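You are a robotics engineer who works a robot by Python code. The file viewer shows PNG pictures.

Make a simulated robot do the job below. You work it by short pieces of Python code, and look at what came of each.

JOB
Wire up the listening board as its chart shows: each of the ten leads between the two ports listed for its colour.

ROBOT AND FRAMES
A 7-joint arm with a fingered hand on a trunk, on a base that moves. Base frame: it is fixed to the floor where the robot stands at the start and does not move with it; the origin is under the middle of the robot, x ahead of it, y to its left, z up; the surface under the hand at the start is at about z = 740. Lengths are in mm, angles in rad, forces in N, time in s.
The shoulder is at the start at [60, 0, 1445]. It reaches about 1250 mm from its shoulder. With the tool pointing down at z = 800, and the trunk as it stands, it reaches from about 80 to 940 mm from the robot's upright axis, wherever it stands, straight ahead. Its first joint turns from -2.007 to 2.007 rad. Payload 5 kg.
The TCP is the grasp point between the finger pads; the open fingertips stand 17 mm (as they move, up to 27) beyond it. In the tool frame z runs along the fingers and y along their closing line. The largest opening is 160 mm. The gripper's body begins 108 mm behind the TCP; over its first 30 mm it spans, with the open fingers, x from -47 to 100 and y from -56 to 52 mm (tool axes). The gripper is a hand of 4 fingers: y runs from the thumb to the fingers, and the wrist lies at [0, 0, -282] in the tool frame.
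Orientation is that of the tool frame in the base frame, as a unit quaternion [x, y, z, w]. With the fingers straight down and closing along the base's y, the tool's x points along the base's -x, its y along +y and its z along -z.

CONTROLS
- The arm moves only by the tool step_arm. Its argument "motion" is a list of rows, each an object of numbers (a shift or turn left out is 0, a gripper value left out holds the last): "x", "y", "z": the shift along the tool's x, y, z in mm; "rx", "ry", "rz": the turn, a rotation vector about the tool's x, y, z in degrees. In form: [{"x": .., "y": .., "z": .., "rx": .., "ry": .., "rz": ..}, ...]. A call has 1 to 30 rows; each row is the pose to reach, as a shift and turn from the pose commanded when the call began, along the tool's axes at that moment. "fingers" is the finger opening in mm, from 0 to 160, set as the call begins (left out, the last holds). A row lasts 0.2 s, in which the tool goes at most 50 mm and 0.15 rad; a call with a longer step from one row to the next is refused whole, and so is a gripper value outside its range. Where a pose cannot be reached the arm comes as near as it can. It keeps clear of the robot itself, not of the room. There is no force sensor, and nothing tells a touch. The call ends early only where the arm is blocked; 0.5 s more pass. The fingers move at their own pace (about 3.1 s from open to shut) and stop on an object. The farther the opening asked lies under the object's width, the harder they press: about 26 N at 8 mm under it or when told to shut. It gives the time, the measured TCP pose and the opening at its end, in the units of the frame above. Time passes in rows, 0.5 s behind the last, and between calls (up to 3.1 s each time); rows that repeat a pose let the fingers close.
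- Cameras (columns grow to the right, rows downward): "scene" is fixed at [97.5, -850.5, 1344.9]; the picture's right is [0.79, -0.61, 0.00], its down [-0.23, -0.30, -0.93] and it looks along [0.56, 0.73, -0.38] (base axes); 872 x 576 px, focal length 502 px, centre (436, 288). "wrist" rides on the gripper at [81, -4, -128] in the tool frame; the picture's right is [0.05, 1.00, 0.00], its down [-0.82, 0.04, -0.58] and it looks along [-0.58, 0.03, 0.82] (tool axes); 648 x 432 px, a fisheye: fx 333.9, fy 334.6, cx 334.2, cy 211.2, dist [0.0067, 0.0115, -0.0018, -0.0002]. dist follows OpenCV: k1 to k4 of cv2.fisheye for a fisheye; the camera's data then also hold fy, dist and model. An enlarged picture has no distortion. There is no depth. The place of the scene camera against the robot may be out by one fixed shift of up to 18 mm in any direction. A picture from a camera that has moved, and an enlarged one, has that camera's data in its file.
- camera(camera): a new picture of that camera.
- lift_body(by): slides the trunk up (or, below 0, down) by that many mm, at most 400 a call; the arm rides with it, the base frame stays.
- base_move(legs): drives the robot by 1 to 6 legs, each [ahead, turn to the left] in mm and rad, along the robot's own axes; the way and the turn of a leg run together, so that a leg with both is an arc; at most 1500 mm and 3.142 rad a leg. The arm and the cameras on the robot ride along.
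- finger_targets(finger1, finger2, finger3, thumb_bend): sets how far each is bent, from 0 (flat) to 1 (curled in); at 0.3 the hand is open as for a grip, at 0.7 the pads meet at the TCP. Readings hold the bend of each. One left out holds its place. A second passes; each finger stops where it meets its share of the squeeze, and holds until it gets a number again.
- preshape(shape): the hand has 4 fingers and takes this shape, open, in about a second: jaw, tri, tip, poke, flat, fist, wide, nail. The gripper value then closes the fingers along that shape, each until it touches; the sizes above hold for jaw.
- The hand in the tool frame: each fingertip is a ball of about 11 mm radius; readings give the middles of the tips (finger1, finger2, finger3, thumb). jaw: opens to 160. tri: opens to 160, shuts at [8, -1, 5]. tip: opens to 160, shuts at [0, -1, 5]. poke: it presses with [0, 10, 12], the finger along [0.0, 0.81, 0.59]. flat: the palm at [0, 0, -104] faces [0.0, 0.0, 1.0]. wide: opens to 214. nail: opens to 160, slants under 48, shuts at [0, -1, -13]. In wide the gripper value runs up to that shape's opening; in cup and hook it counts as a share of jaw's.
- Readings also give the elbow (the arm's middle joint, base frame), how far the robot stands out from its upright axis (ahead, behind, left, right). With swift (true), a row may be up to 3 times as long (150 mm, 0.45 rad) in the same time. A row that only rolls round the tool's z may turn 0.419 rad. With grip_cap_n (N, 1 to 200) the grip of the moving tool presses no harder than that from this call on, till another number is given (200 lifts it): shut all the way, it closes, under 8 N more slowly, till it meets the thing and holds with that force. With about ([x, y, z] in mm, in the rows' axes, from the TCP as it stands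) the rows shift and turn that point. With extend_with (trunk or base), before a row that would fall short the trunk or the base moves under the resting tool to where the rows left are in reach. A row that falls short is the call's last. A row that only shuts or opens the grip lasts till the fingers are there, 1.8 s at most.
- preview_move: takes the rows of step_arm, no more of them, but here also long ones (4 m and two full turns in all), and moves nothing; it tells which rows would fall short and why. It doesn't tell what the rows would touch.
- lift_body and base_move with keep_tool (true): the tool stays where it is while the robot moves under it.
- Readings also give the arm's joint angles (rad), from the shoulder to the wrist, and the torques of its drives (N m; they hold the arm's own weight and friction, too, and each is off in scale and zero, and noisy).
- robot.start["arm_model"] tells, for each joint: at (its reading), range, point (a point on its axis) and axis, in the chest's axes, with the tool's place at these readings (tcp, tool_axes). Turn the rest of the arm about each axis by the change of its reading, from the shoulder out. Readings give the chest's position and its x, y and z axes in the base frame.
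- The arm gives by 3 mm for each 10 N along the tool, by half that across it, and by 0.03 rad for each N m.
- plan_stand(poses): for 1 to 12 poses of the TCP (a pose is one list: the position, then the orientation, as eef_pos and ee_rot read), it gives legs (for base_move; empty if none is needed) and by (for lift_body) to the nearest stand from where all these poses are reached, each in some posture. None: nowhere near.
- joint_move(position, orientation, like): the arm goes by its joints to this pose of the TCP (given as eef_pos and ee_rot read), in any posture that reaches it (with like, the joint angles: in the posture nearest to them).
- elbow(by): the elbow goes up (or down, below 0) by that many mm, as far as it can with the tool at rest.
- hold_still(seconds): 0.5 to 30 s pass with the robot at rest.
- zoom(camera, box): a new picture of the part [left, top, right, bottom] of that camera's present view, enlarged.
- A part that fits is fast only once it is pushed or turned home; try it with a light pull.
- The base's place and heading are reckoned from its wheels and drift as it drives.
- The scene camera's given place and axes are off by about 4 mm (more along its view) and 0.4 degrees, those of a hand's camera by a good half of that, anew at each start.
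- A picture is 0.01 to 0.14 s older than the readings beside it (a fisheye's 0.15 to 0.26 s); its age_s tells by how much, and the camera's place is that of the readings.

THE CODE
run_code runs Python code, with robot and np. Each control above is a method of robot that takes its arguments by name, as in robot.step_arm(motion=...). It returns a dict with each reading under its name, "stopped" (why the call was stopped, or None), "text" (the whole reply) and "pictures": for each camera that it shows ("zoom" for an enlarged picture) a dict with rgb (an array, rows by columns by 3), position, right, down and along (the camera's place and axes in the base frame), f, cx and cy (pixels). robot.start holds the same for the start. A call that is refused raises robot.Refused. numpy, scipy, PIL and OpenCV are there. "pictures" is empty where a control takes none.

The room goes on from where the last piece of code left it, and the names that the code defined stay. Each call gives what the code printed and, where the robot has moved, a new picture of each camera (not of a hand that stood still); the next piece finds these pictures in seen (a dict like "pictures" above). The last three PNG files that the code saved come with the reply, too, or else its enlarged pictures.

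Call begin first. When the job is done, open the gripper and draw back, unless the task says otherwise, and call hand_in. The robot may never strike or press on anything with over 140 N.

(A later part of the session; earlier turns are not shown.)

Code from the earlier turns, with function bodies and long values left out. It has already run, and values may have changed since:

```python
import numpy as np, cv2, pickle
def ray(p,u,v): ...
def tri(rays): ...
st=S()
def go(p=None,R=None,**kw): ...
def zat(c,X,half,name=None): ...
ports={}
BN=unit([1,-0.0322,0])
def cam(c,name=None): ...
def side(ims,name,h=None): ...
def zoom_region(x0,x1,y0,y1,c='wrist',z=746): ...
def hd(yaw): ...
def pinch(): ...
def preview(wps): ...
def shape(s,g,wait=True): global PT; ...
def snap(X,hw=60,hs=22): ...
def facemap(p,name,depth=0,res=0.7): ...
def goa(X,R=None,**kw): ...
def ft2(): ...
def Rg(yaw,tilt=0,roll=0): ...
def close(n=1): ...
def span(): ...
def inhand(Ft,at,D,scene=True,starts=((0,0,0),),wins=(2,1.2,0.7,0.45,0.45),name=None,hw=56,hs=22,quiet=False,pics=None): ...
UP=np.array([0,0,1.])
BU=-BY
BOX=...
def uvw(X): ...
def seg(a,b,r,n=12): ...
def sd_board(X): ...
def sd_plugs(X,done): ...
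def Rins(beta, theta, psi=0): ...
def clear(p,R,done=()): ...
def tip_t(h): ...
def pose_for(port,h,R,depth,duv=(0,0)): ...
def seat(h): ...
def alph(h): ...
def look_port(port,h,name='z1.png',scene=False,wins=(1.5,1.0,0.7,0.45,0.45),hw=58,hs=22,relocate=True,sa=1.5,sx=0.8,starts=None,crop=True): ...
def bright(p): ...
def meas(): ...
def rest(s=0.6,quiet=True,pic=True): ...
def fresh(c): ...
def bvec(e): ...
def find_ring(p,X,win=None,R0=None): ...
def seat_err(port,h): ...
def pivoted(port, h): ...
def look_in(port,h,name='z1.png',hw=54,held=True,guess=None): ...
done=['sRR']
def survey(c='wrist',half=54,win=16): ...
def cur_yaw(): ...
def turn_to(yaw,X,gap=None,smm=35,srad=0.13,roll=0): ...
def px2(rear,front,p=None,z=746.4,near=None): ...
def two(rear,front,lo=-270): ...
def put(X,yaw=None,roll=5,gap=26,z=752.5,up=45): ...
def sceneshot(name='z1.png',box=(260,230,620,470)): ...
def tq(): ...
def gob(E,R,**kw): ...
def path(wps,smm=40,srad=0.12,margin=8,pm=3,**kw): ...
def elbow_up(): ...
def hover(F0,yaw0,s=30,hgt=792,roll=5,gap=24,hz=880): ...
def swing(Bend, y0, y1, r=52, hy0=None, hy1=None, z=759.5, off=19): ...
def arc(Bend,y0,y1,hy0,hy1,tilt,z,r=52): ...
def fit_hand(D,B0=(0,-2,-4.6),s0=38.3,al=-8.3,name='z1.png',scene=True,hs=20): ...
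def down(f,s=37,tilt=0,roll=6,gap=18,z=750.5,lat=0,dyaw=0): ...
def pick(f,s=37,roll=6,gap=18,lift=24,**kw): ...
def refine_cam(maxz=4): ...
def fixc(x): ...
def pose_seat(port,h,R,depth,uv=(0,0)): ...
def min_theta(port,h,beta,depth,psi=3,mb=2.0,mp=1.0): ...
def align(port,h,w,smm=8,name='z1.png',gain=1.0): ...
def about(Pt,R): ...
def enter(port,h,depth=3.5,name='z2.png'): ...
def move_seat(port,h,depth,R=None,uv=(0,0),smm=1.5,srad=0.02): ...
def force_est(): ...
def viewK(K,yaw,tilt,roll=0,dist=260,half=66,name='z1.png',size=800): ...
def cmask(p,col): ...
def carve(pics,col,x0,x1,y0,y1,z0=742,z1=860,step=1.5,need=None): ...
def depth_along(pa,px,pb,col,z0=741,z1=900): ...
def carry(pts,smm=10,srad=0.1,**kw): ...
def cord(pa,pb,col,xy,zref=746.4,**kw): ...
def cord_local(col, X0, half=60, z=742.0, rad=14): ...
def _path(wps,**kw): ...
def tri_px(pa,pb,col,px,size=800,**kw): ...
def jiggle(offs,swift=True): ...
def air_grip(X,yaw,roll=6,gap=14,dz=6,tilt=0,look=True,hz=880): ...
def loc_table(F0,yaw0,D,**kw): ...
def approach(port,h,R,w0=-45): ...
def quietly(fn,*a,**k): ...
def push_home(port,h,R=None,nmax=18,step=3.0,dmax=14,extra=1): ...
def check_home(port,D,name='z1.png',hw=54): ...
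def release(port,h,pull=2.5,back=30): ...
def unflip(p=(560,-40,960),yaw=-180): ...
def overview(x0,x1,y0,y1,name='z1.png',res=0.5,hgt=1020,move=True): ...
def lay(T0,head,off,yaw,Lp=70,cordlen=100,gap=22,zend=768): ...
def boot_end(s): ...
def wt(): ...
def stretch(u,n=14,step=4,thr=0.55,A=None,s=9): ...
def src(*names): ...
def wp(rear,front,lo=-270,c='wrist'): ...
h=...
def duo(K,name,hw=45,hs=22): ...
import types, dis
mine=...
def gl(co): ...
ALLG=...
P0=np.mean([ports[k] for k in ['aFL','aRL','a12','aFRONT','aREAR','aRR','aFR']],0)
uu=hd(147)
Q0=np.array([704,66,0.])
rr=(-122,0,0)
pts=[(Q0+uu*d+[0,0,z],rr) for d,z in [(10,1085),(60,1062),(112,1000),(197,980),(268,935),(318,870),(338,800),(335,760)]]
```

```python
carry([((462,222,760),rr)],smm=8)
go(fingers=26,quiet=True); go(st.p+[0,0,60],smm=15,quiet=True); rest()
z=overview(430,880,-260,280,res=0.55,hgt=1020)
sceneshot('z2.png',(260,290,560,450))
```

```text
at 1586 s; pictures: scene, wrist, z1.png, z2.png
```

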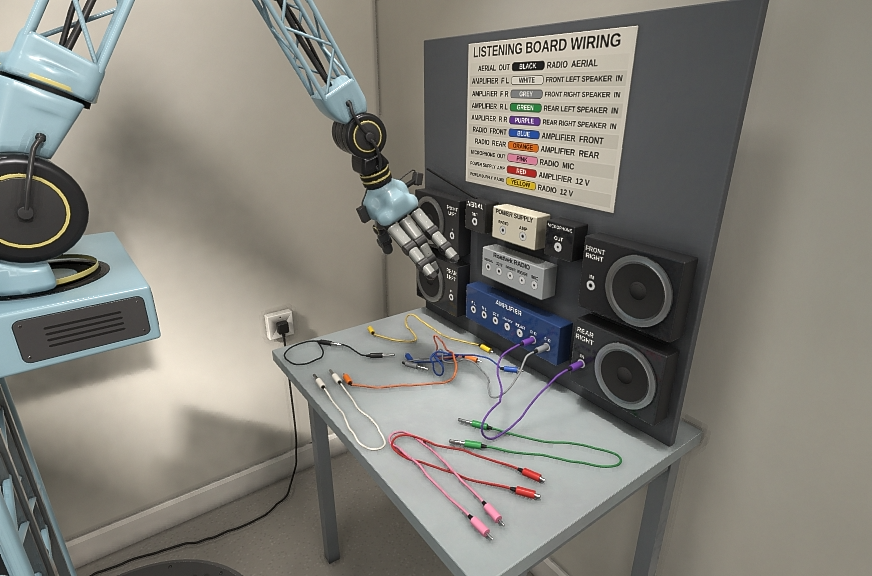

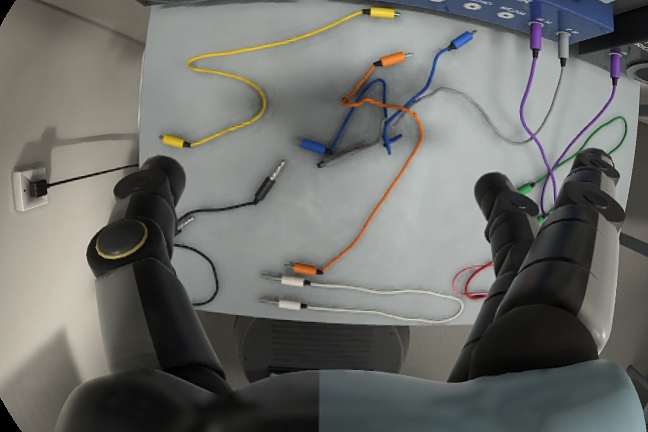

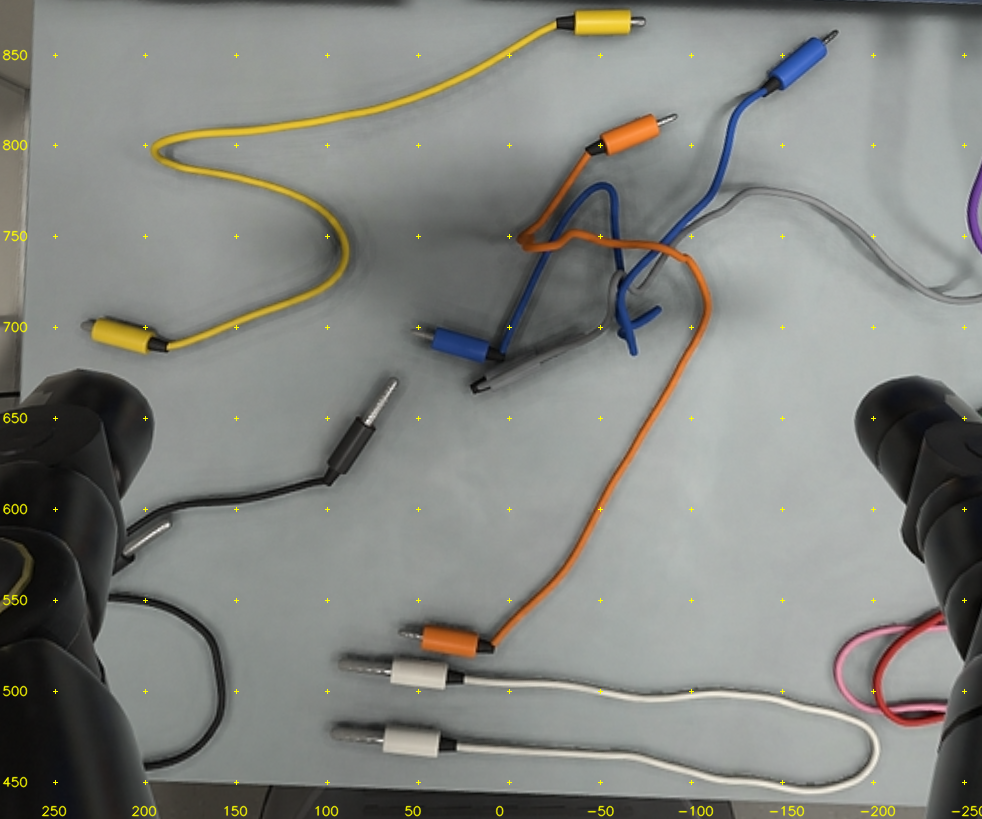

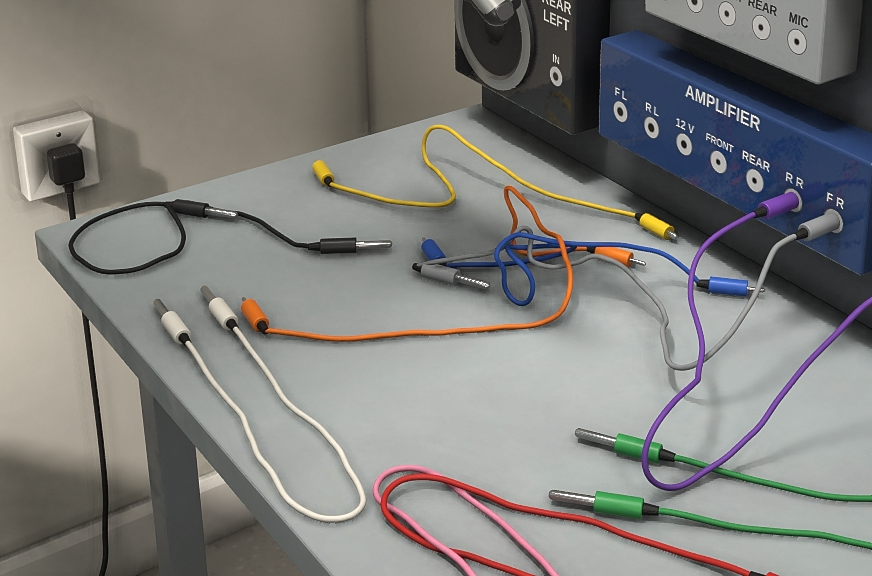

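```python
hDJ=dict(h); done_save=list(done)
def chk(order):
    global done
    done=list(done_save)
    for p_ in order:
        out=[]
        for b_ in (-45,-38,-30,-20,0,30):
            m=min_theta(p_,hDJ,b_,30,mp=2.0)
            out.append('%d:%s'%(b_,'-' if m is None else '%d(%.0f,t%.0f)'%(m[0],m[1][1],min(m[1][2],99))))
        print(p_,' '.join(out)); done.append(p_)
    done=list(done_save)
chk(['sFR','rMIC','MIC','aREAR','rREAR','aFRONT','rFRONT','a12','aRL','aFL','sRL','r12','rAER','sFL','pAMP','pRADIO','AER'])
print()
chk(['aREAR','aFRONT','sFR','rMIC','MIC','rREAR','rFRONT','a12','r12','pAMP','aRL','sRL','aFL','sFL','rAER','pRADIO','AER'])
print(done)
```

```text
sFR -45:13(70,t99) -38:13(83,t99) -30:10(98,t99) -20:5(117,t99) 0:2(158,t99) 30:7(146,t99)
rMIC -45:13(95,t99) -38:13(99,t99) -30:13(92,t99) -20:13(80,t99) 0:13(57,t99) 30:13(38,t99)
MIC -45:3(30,t99) -38:2(43,t99) -30:1(58,t99) -20:1(77,t99) 0:0(65,t99) 30:-2(43,t99)
aREAR -45:13(24,t4) -38:13(21,t15) -30:13(17,t30) -20:13(11,t50) 0:- 30:-
rREAR -45:13(20,t99) -38:13(18,t99) -30:13(14,t99) -20:13(10,t99) 0:- 30:-
aFRONT -45:13(24,t4) -38:13(21,t15) -30:13(17,t30) -20:13(11,t50) 0:- 30:-
rFRONT -45:13(20,t99) -38:13(18,t99) -30:13(14,t99) -20:13(10,t99) 0:- 30:-
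a12 -45:7(24,t6) -38:7(21,t18) -30:7(17,t33) -20:13(11,t50) 0:- 30:-
aRL -45:12(24,t4) -38:11(21,t16) -30:6(17,t34) -20:7(11,t54) 0:- 30:-
aFL -45:13(24,t4) -38:12(21,t16) -30:13(17,t30) -20:11(11,t51) 0:- 30:-
sRL -45:14(66,t5) -38:13(61,t17) -30:14(55,t31) -20:14(48,t51) 0:14(34,t94) 30:23(2,t83)
r12 -45:13(20,t99) -38:13(18,t99) -30:13(14,t99) -20:13(10,t99) 0:- 30:-
rAER -45:12(20,t99) -38:13(18,t99) -30:13(14,t99) -20:13(10,t99) 0:- 30:-
sFL -45:14(108,t99) -38:11(123,t99) -30:9(117,t99) -20:14(110,t99) 0:14(97,t99) 30:14(62,t99)
pAMP -45:29(2,t99) -38:1(9,t99) -30:1(26,t99) -20:1(49,t99) 0:0(37,t99) 30:14(2,t99)
pRADIO -45:3(40,t99) -38:2(35,t99) -30:2(29,t99) -20:1(22,t99) 0:0(8,t99) 30:-
AER -45:22(2,t99) -38:3(5,t99) -30:13(16,t99) -20:14(30,t99) 0:7(37,t99) 30:14(2,t99)

aREAR -45:13(24,t4) -38:13(21,t15) -30:13(17,t30) -20:13(11,t50) 0:- 30:-
aFRONT -45:13(24,t4) -38:13(21,t15) -30:13(17,t30) -20:13(11,t50) 0:- 30:-
sFR -45:13(70,t99) -38:13(83,t99) -30:10(98,t99) -20:5(117,t99) 0:2(158,t99) 30:7(146,t99)
rMIC -45:13(36,t99) -38:13(51,t99) -30:13(66,t99) -20:13(80,t99) 0:13(57,t99) 30:13(38,t99)
MIC -45:3(30,t99) -38:2(43,t99) -30:1(58,t99) -20:1(77,t99) 0:0(65,t99) 30:-2(43,t99)
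rREAR -45:13(20,t99) -38:13(18,t99) -30:13(14,t99) -20:13(10,t99) 0:- 30:-
rFRONT -45:13(20,t99) -38:13(18,t99) -30:13(14,t99) -20:13(10,t99) 0:- 30:-
a12 -45:7(24,t6) -38:7(21,t18) -30:7(17,t33) -20:13(11,t50) 0:- 30:-
r12 -45:13(20,t99) -38:13(18,t99) -30:13(14,t99) -20:13(10,t99) 0:- 30:-
pAMP -45:1(18,t99) -38:1(32,t99) -30:1(48,t99) -20:1(52,t99) 0:0(37,t99) 30:14(2,t99)
aRL -45:12(24,t4) -38:11(21,t16) -30:6(17,t34) -20:7(11,t54) 0:- 30:-
sRL -45:14(102,t5) -38:13(98,t17) -30:14(92,t31) -20:14(86,t51) 0:14(65,t94) 30:14(36,t84)
aFL -45:26(2,t-2) -38:- -30:19(3,t26) -20:11(4,t51) 0:- 30:-
sFL -45:14(108,t99) -38:11(125,t99) -30:9(142,t99) -20:14(142,t99) 0:14(125,t99) 30:14(92,t99)
rAER -45:12(8,t99) -38:13(18,t99) -30:13(14,t99) -20:13(10,t99) 0:- 30:-
pRADIO -45:3(40,t99) -38:2(35,t99) -30:2(29,t99) -20:1(22,t99) 0:0(8,t99) 30:-
AER -45:22(2,t99) -38:3(5,t99) -30:13(16,t99) -20:14(30,t99) 0:7(37,t99) 30:14(2,t99)
['sRR', 'aFR', 'aRR']
at 1586 s; pictures: none, as the robot has not moved
```

```python
pa=zoom_region(640,820,-150,30); cam('scene'); pb=zat('scene',[730,-70,775],45)
cord(pa,pb,'orange',[(660,-85),(690,-100),(710,-108),(725,-108),(738,-97),(745,-80),(746,-60),(750,-35)],z1=850)
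side([bright(pa)['rgb'],bright(pb)['rgb']],'z1.png',h=600)
```

```text
(660, -85) [[659.6, -85.9, 742.5]]
(690, -100) [[689.8, -101.2, 742.0], [692.1, -86.2, 797.5], [693.2, -79.4, 822.5], [694.1, -73.6, 844.0]]
(710, -108) [[710.0, -108.1, 746.0], [709.7, -94.0, 794.5], [709.6, -88.2, 814.5], [709.5, -86.9, 819.0]]
(725, -108) [[724.5, -104.3, 759.0], [723.0, -94.6, 792.5], [722.6, -91.6, 803.0]]
(738, -97) [[736.0, -89.7, 774.0], [734.7, -85.1, 791.5]]
(745, -80) [[745.1, -80.2, 745.5], [743.0, -75.1, 768.5], [742.8, -74.6, 770.5], [742.6, -74.1, 773.0], [741.8, -72.1, 782.0]]
(746, -60) [[744.1, -56.5, 766.5], [742.4, -53.4, 784.5]]
(750, -35) [[749.3, -34.2, 753.0], [744.9, -29.3, 796.0]]
at 1586 s; pictures: z1.png
```

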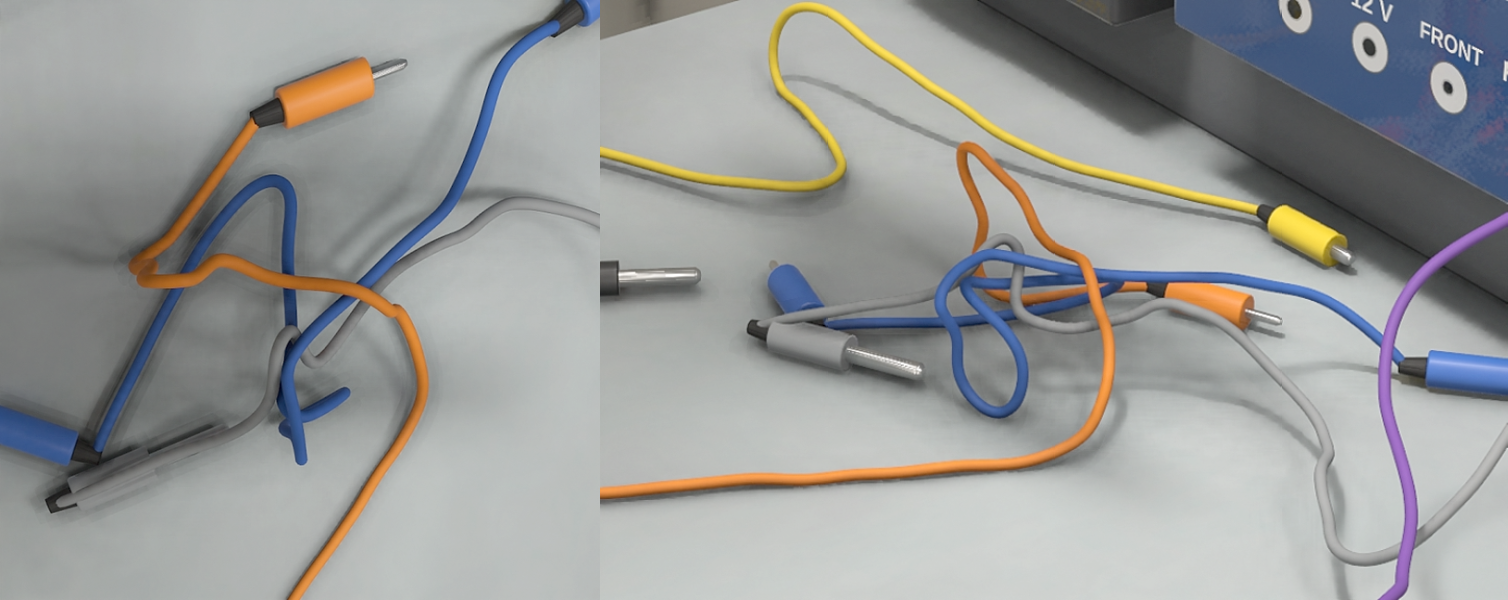

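```python
cord(pa,pb,'orange',[(748,-48),(748,-42),(751,-30),(747,-22)],z0=770,z1=850)
air_grip((743.5,-40,791),-90,gap=18,dz=5)
```

```text
(748, -48) [[743.9, -41.9, 788.5]]
(748, -42) [[743.2, -35.6, 795.0]]
(751, -30) [[745.7, -24.9, 796.5]]
(747, -22) [[741.5, -17.2, 804.0]]
Traceback (most recent call last):
  File "code158", line 4, in air_grip
    hover(X,yaw,s=0,hgt=X[2]+45,roll=roll,gap=gap,hz=hz); R=Rg(yaw,tilt,roll); T=X+[0,0,dz]
    ~~~~~^^^^^^^^^^^^^^^^^^^^^^^^^^^^^^^^^^^^^^^^^^^^^^^
  File "code79", line 8, in hover
    gop([X[0],X[1],min(z,hz)],Rg(yaw0,0,roll),quiet=True,fingers=gap)
    ~~~^^^^^^^^^^^^^^^^^^^^^^^^^^^^^^^^^^^^^^^^^^^^^^^^^^^^^^^^^^^^^^
  File "code19", line 10, in gop
    return go(np.array(X,float)-R@PT,R,**kw)
  File "code74", line 8, in path
    if (c[0]<margin and c[0]<c0[0]-0.3) or (c[1]<pm and c[1]<c0[1]-0.3): raise RuntimeError('clearance %s at %s'%(c,q))
                                                                         ^^^^^^^^^^^^^^^^^^^^^^^^^^^^^^^^^^^^^^^^^^^^^^
RuntimeError: clearance (np.float64(5.314683875284324), np.float64(153.35334100175697), np.float64(177.23507198351683), array([-30., 125., -15.])) at [715.34 -40.   917.28]
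at 1590 s; pictures: scene, wrist
```

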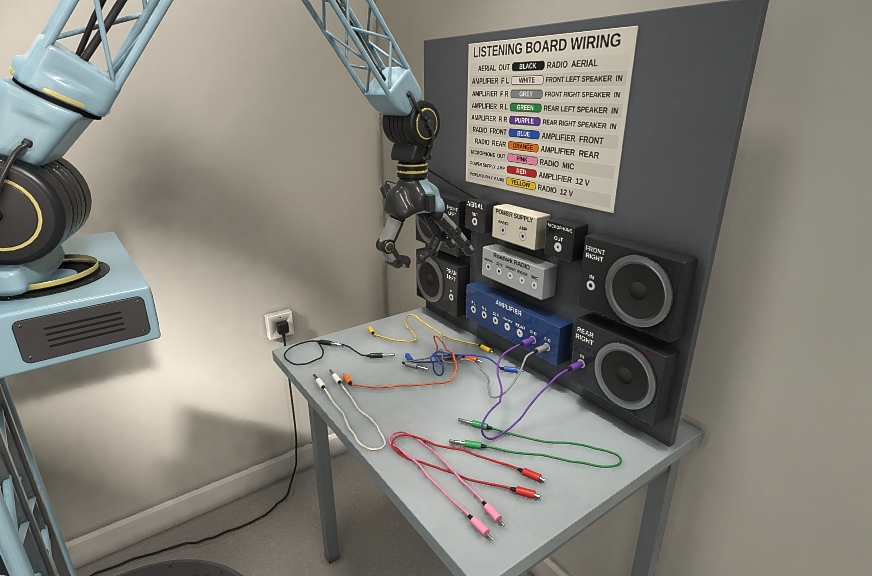

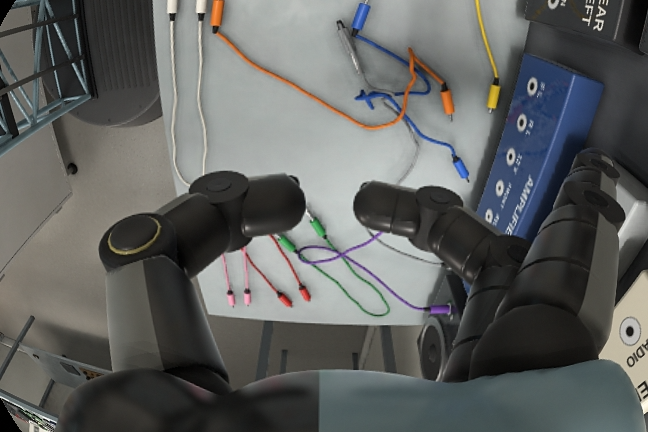

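```python
air_grip((743.5,-37,793),-268,gap=18,dz=5)
```

```text
q [-0.187, 0.969, -0.342, 1.635, 0.431, 0.719, 2.735]
at [0.23 0.09 4.02]
at 1601 s; pictures: scene, wrist, z1.png
```

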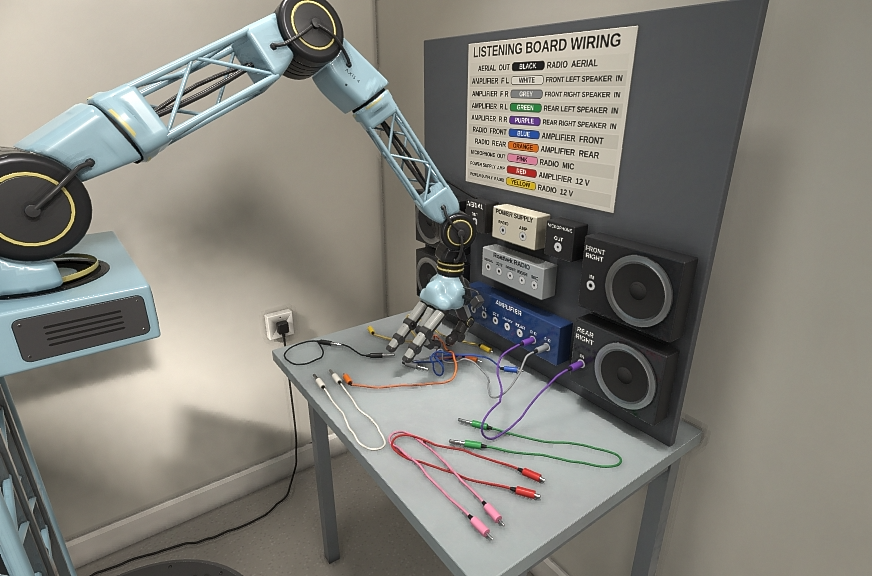

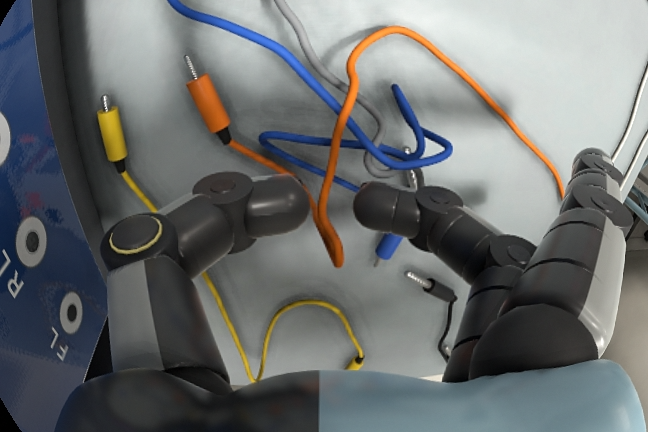

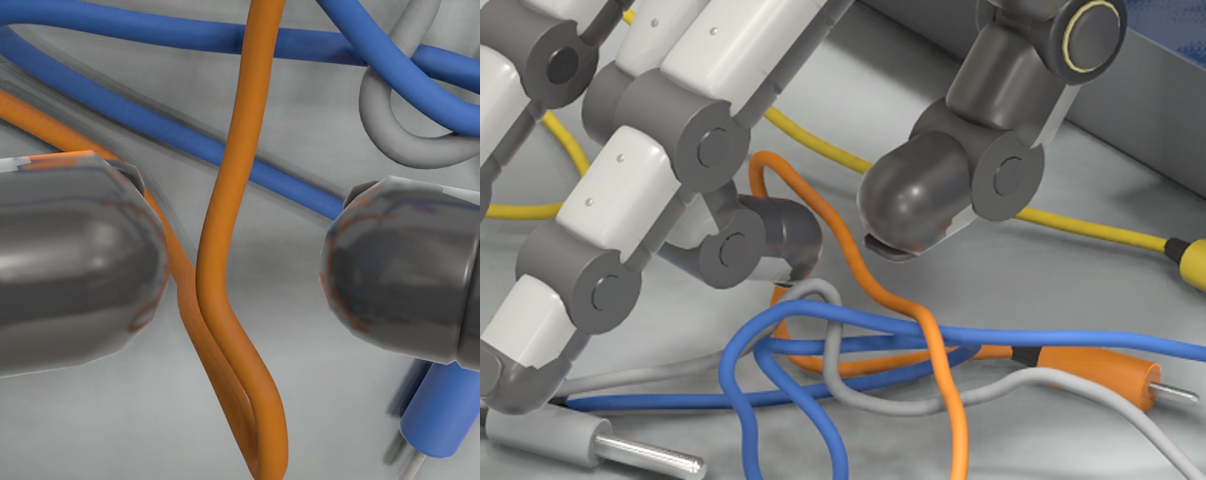

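```python
close(2)
carry([((745,-40,860),(-268,0,5)),((725,-70,980),(-268,0,5)),((660,-120,1040),(-255,0,5))],smm=12); rest(); sceneshot('z1.png',(320,260,560,430)); print(span())
```

```text
closed gap 0.0 span 19.4 [  0.1   7.4 -10.8] [  0.  -12.  -12.9]
19.6
at 1610 s; pictures: scene, wrist, z1.png
```

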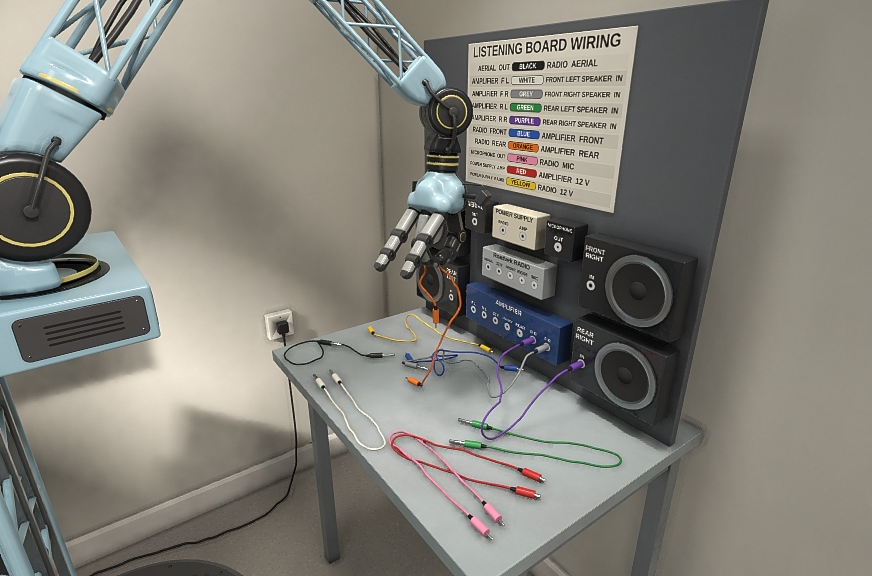

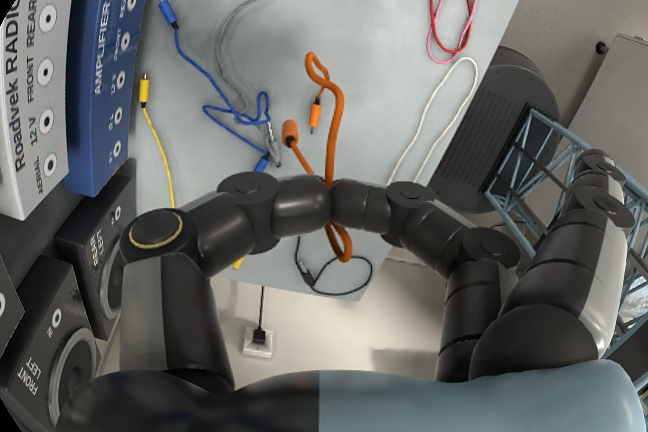

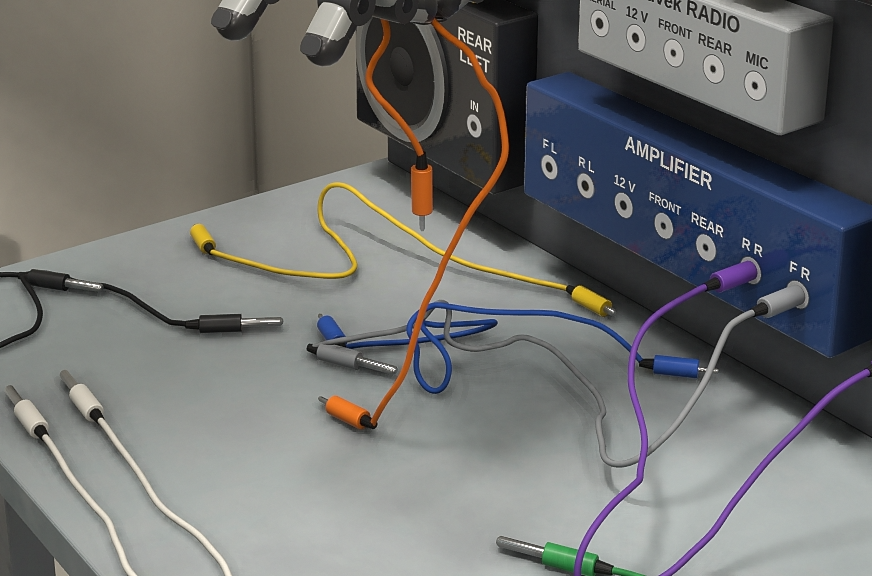

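```python
carry([((630,-130,1140),(-240,0,5)),((590,-180,1140),(-180,0,0))],smm=12,srad=0.06); rest(2.0); sceneshot('z1.png',(320,220,560,430)); print(span(),pinch())
```

```text
19.6 [ 589.55 -180.14 1139.79]
at 1619 s; pictures: scene, wrist, z1.png
```

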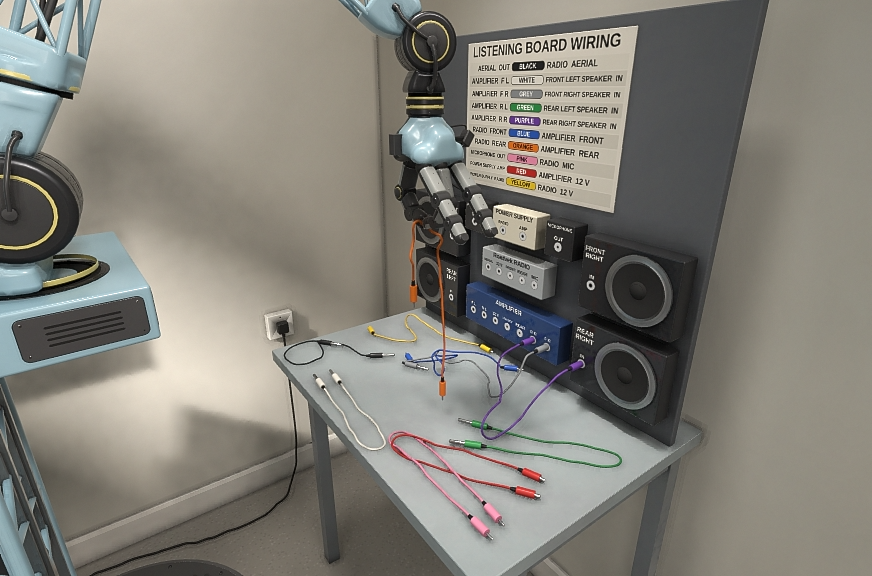

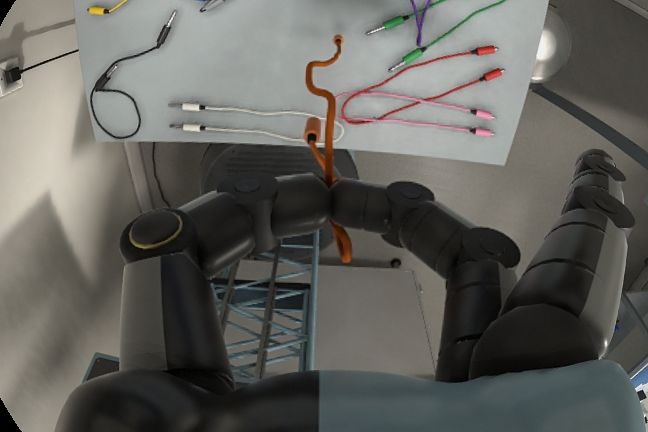

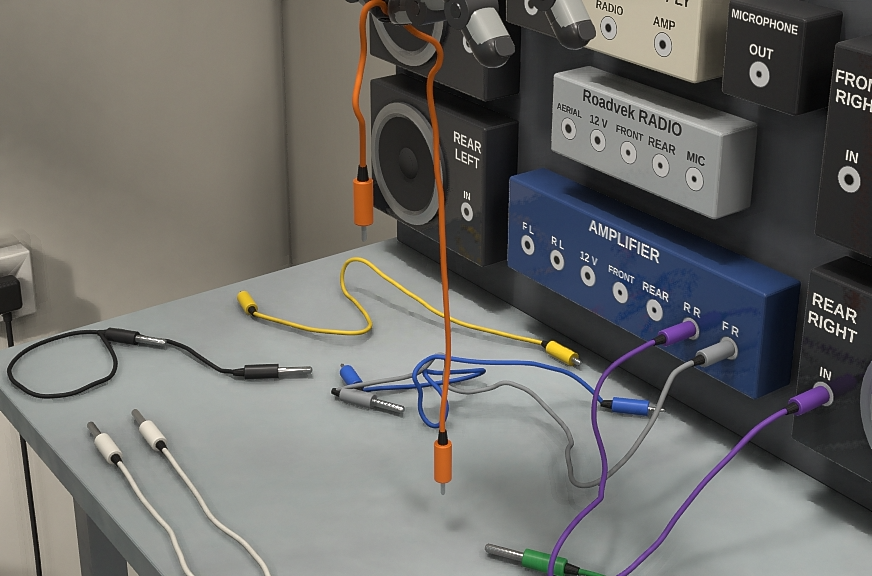

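```python
sc,wr=seen['scene'],seen['wrist']
T1=tri([ray(sc,443,400),ray(wr,338,38)])[0]; T2=tri([ray(sc,414,307),ray(wr,313,120)])[0]; Xp=pinch(); print(T1,T2)
L1=Xp[2]-T1[2]; off=(T1-Xp)*[1,1,0]
Q0=np.array([590,-205,0.])-off; uu=hd(90); rr=(-180,0,0)
carry([(Q0+[0,0,740+L1+8],rr)],smm=10); rest(1.0,pic=False)
pts=[]
for an in (4,15,30,45,60,72,82,88):
    Lr=L1*(1-0.08*(an/88)**2); pts.append((Q0+uu*Lr*np.sin(np.radians(an))+[0,0,max(764,738+Lr*np.cos(np.radians(an)))],rr))
print(pts[-1])
carry(pts,smm=14); rest(); sceneshot('z1.png',(270,290,520,450))
```

```text
[ 623.33 -185.55  759.85] [ 570.52 -164.58  971.53]
(array([556.23, 149.74, 764.  ]), (-180, 0, 0))
at 1632 s; pictures: scene, wrist, z1.png
```

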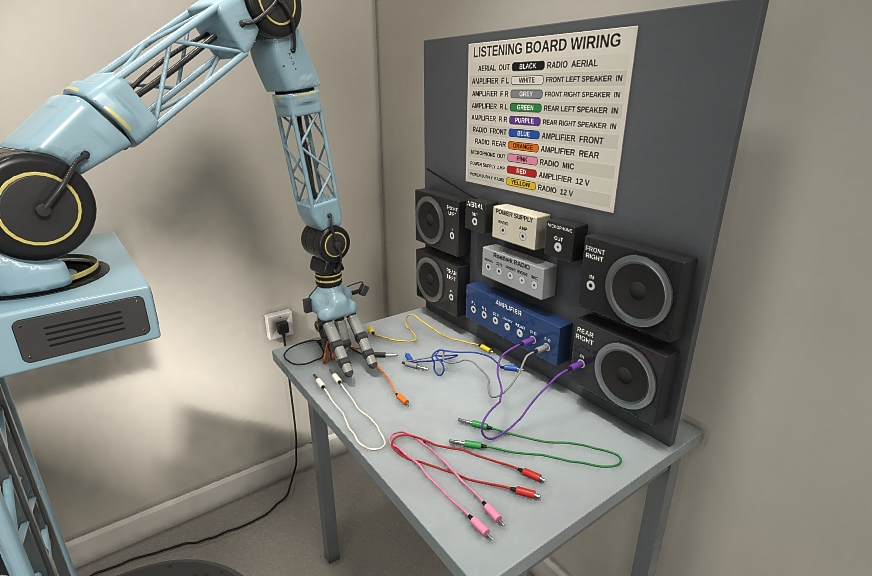

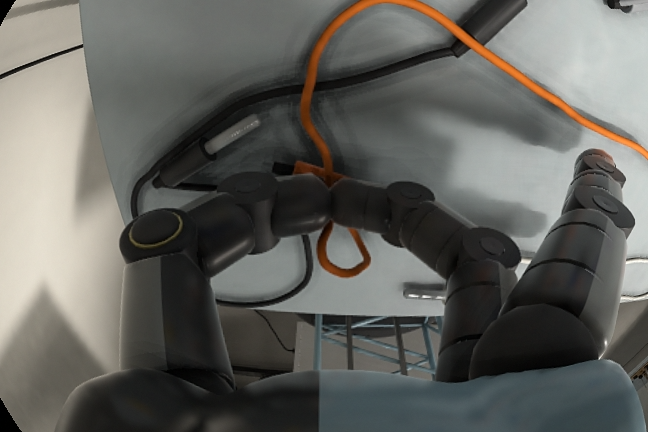

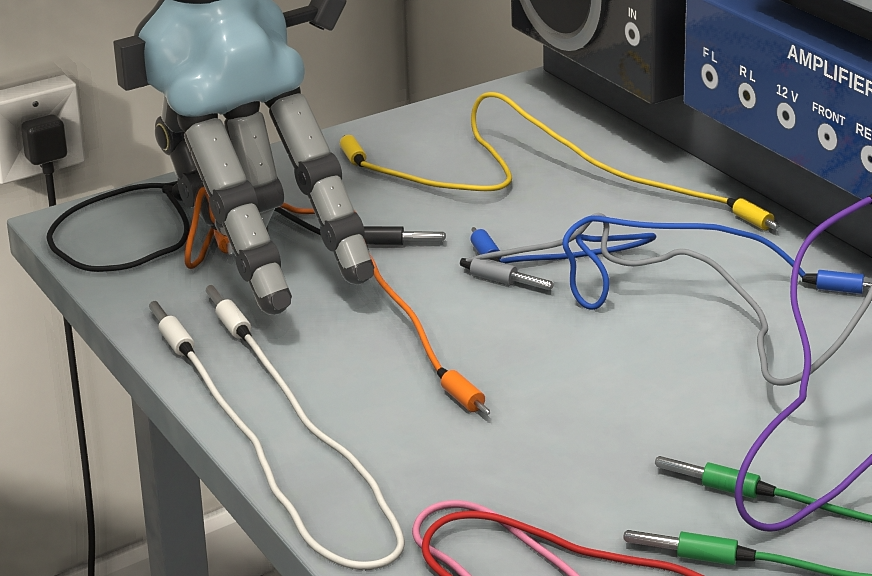

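```python
carry([((556,105,768),rr)],smm=8)
go(fingers=26,quiet=True); go(st.p+[0,0,70],smm=15,quiet=True); rest()
z=overview(480,880,-260,220,res=0.5,hgt=1000)
sceneshot('z2.png',(280,290,560,450))
```

```text
at 1641 s; pictures: scene, wrist, z1.png, z2.png
```

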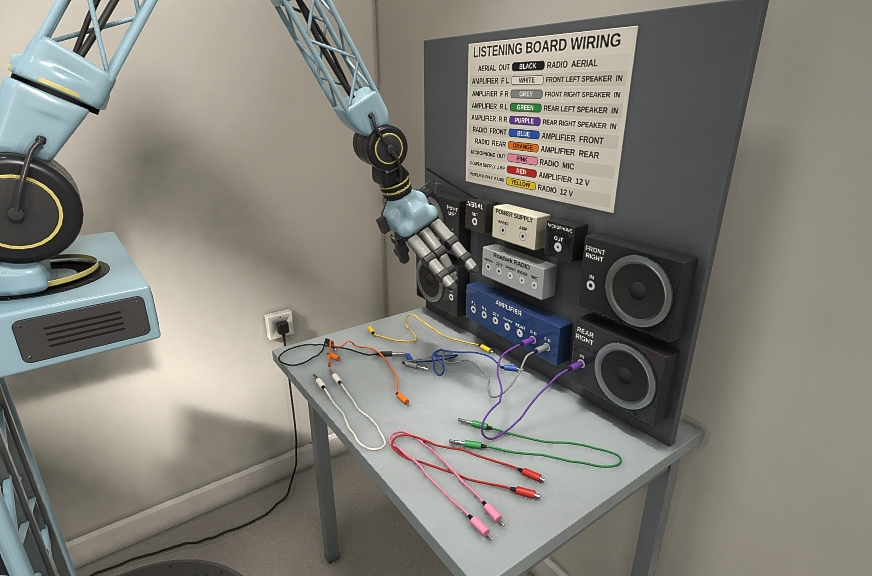

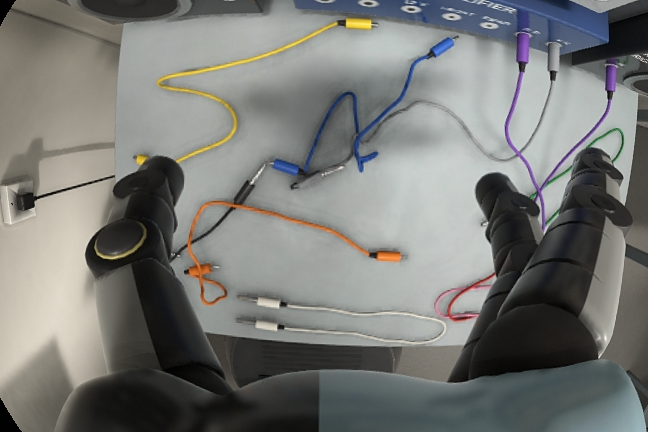

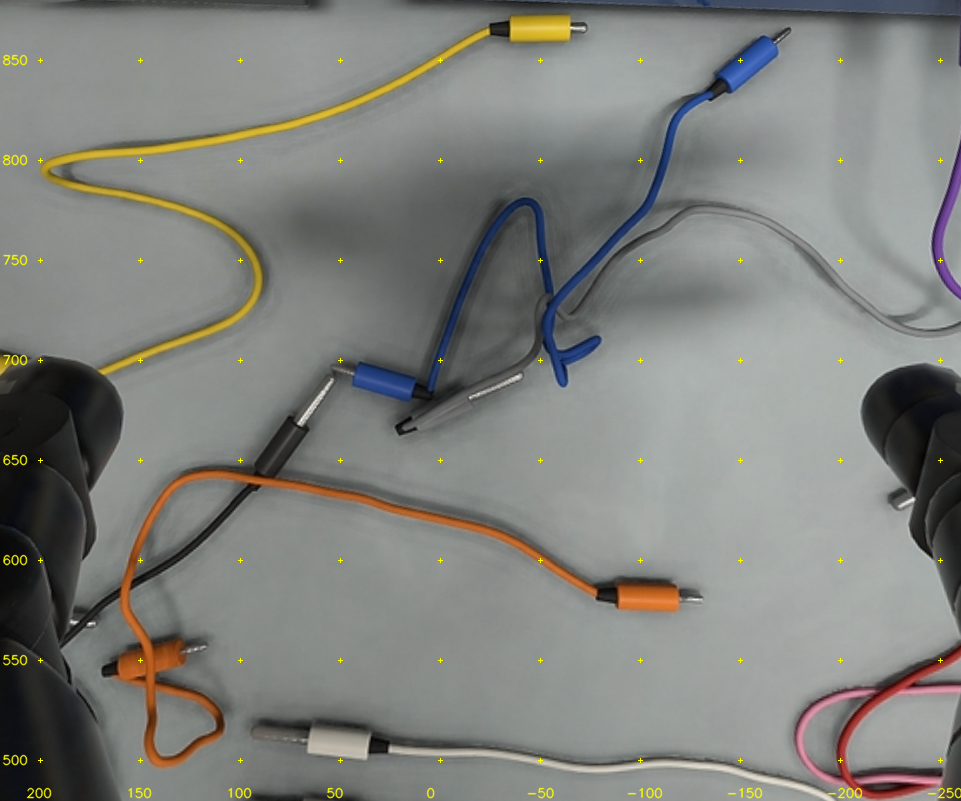

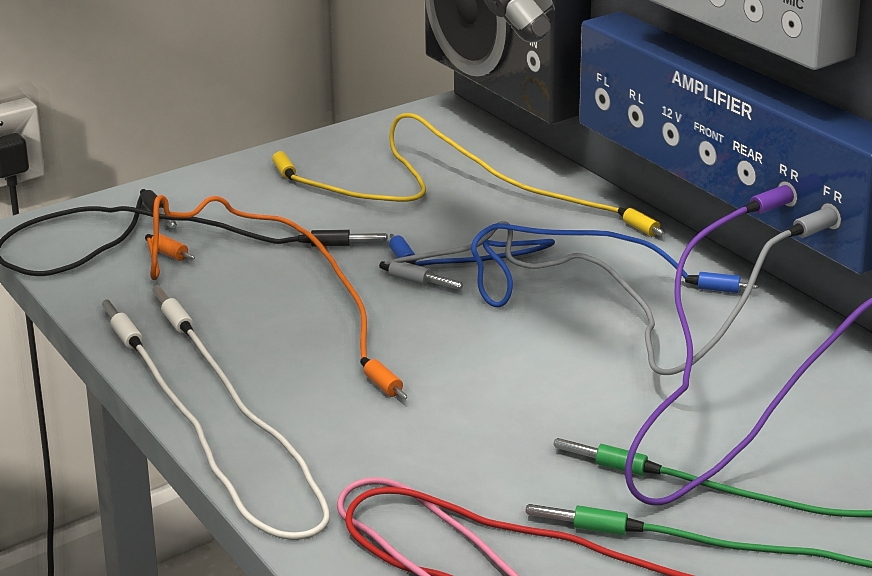

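```python
pa=zoom_region(670,870,-190,10); cam('scene'); pb=zat('scene',[770,-90,765],45)
cord(pa,pb,'blue',[(735,-62),(750,-77),(765,-92),(780,-105),(795,-112),(810,-116),(825,-122)],z1=830)
side([bright(pa)['rgb'],bright(pb)['rgb']],'z1.png',h=600)
```

```text
(735, -62) [[734.8, -59.6, 768.0], [734.8, -58.7, 775.5], [734.7, -57.4, 787.5]]
(750, -77) [[748.6, -72.5, 776.5], [748.2, -71.0, 786.0]]
(765, -92) [[761.6, -84.4, 786.5]]
(780, -105) [[775.0, -96.0, 787.0]]
(795, -112) [[789.1, -103.1, 783.5]]
(810, -116) [[803.9, -108.4, 777.0]]
(825, -122) [[820.1, -116.5, 767.0]]
at 1641 s; pictures: z1.png
```

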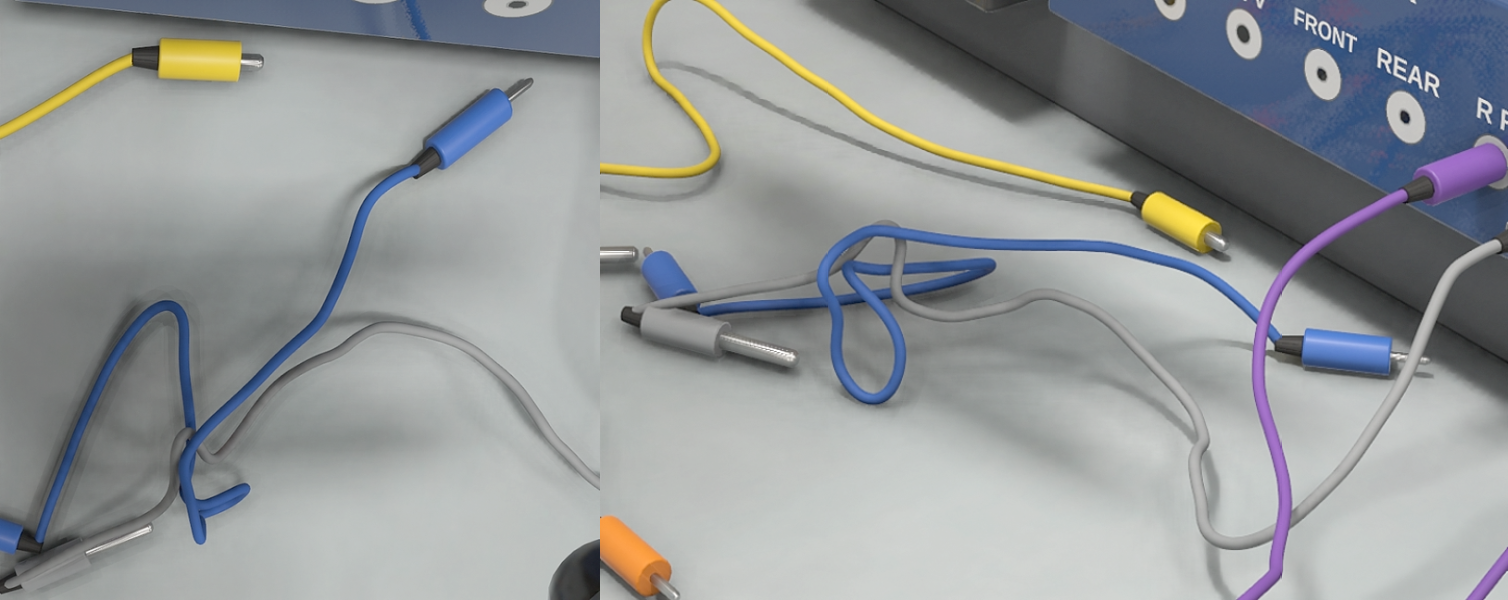

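```python
air_grip((776,-97,787),-14,gap=18,dz=5)
```

```text
q [0.595, 1.066, 0.625, 1.609, -0.717, 0.695, -0.995]
at [-0.91  1.32  3.76]
at 1653 s; pictures: scene, wrist, z1.png
```

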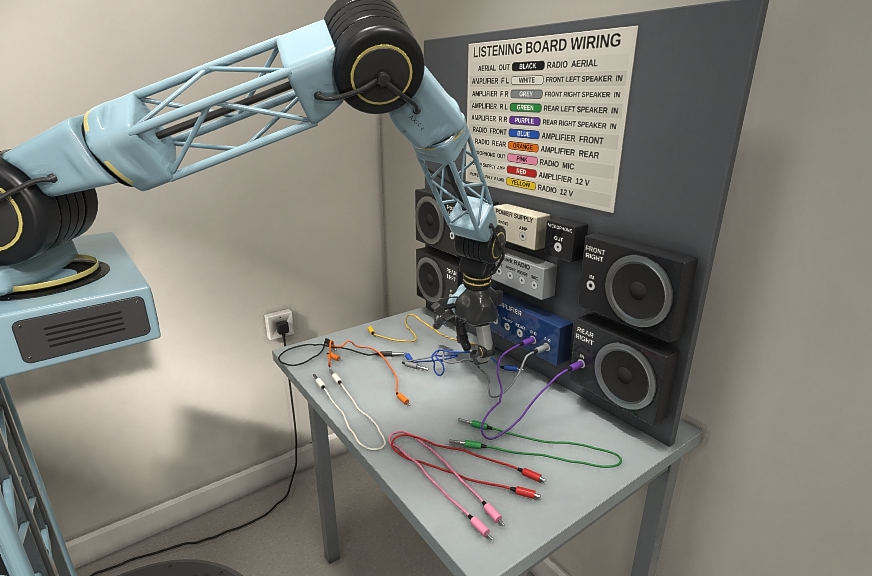

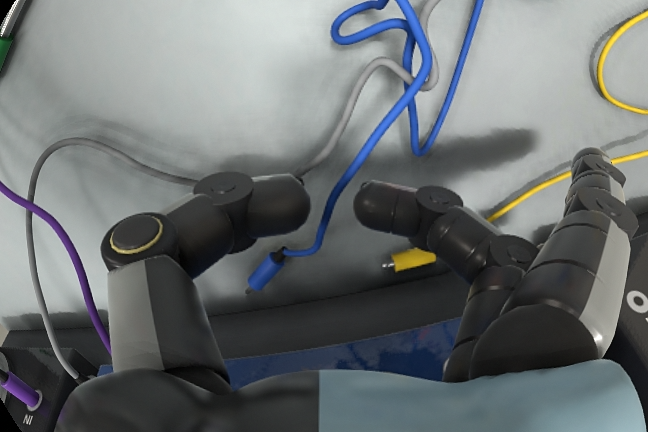

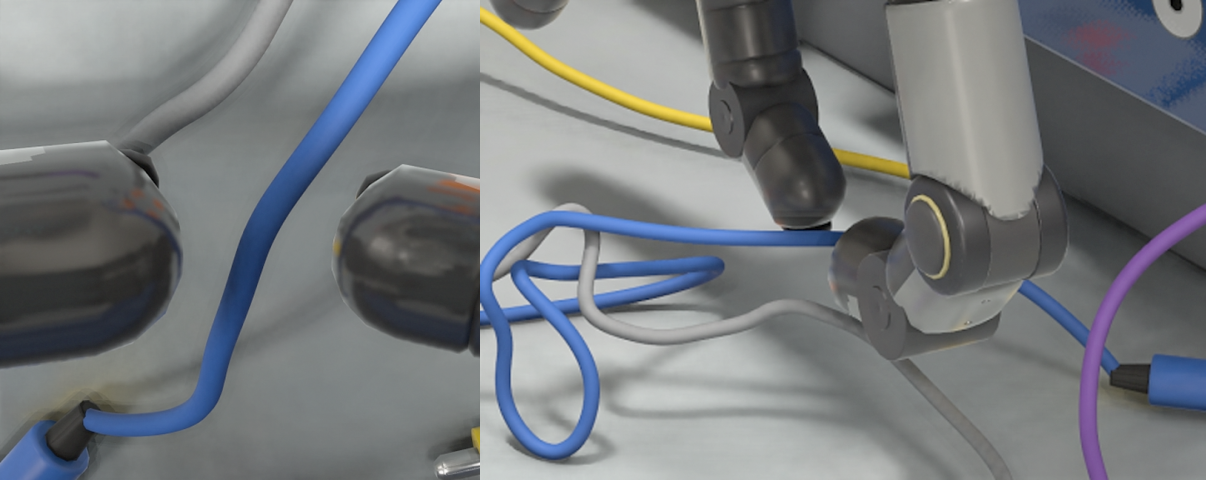

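```python
close(2)
carry([((750,-95,850),(-20,0,5)),((705,-110,915),(-45,0,5)),((655,-130,915),(-85,0,5)),((620,-135,900),(-115,0,5))],smm=10,srad=0.08); rest(); sceneshot('z1.png',(340,290,560,440)); print(span())
```

```text
closed gap 0.0 span 15.7 [  0.7   5.5 -12.1] [  0.3 -10.2 -13.9]
15.7
at 1664 s; pictures: scene, wrist, z1.png
```

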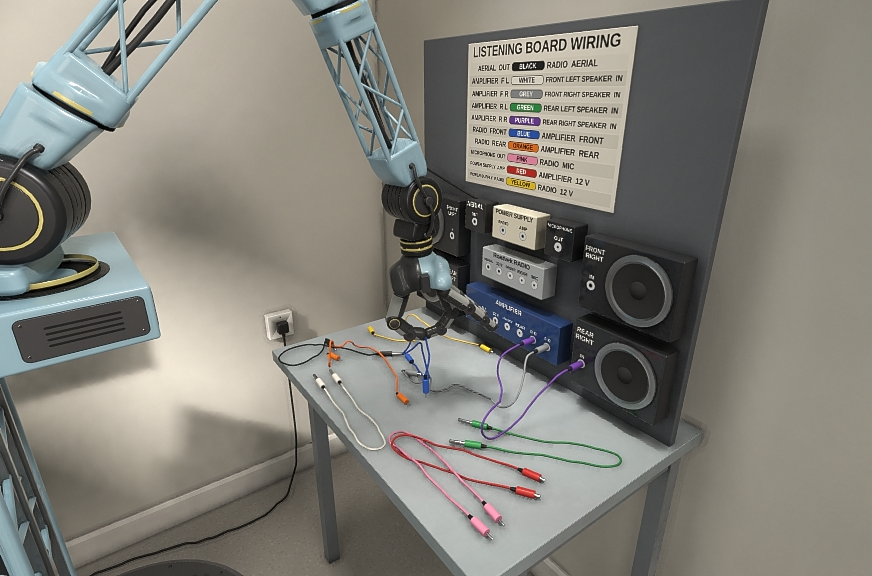

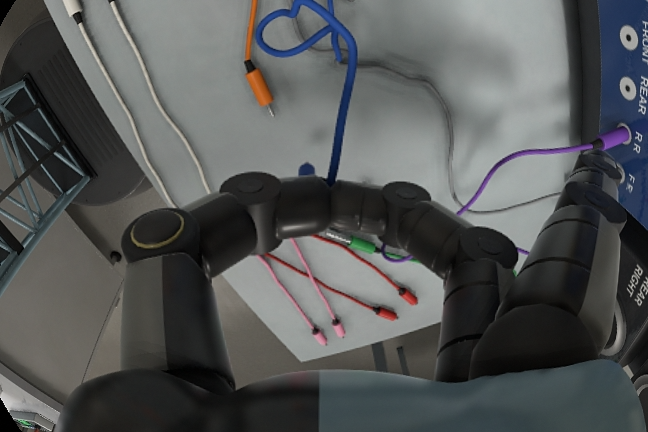

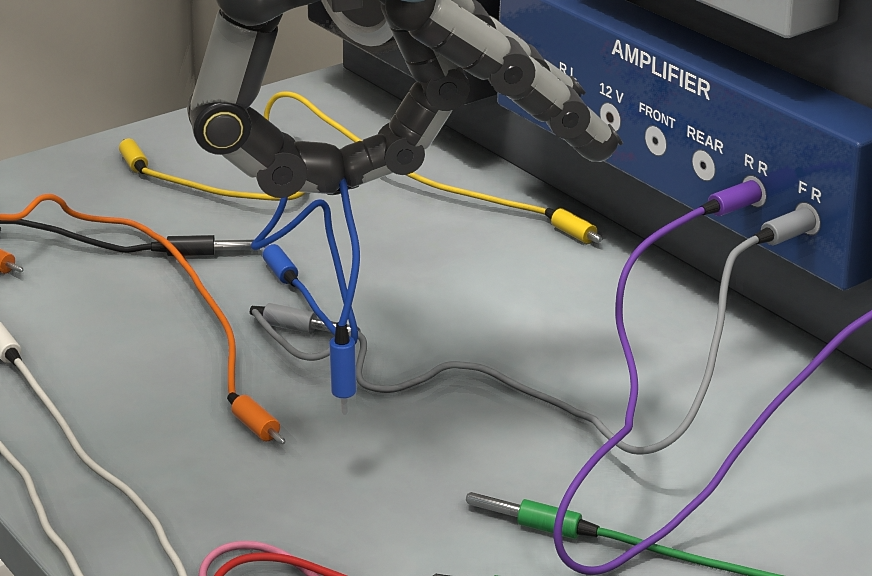

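```python
carry([((610,-175,940),(-118,0,5))],smm=8,srad=0.08); rest(1.5); sceneshot('z1.png',(385,335,475,400)); w=zat('wrist',[660,-70,770],70,'z2.png')
```

```text
at 1668 s; pictures: scene, wrist, z1.png, z2.png
```

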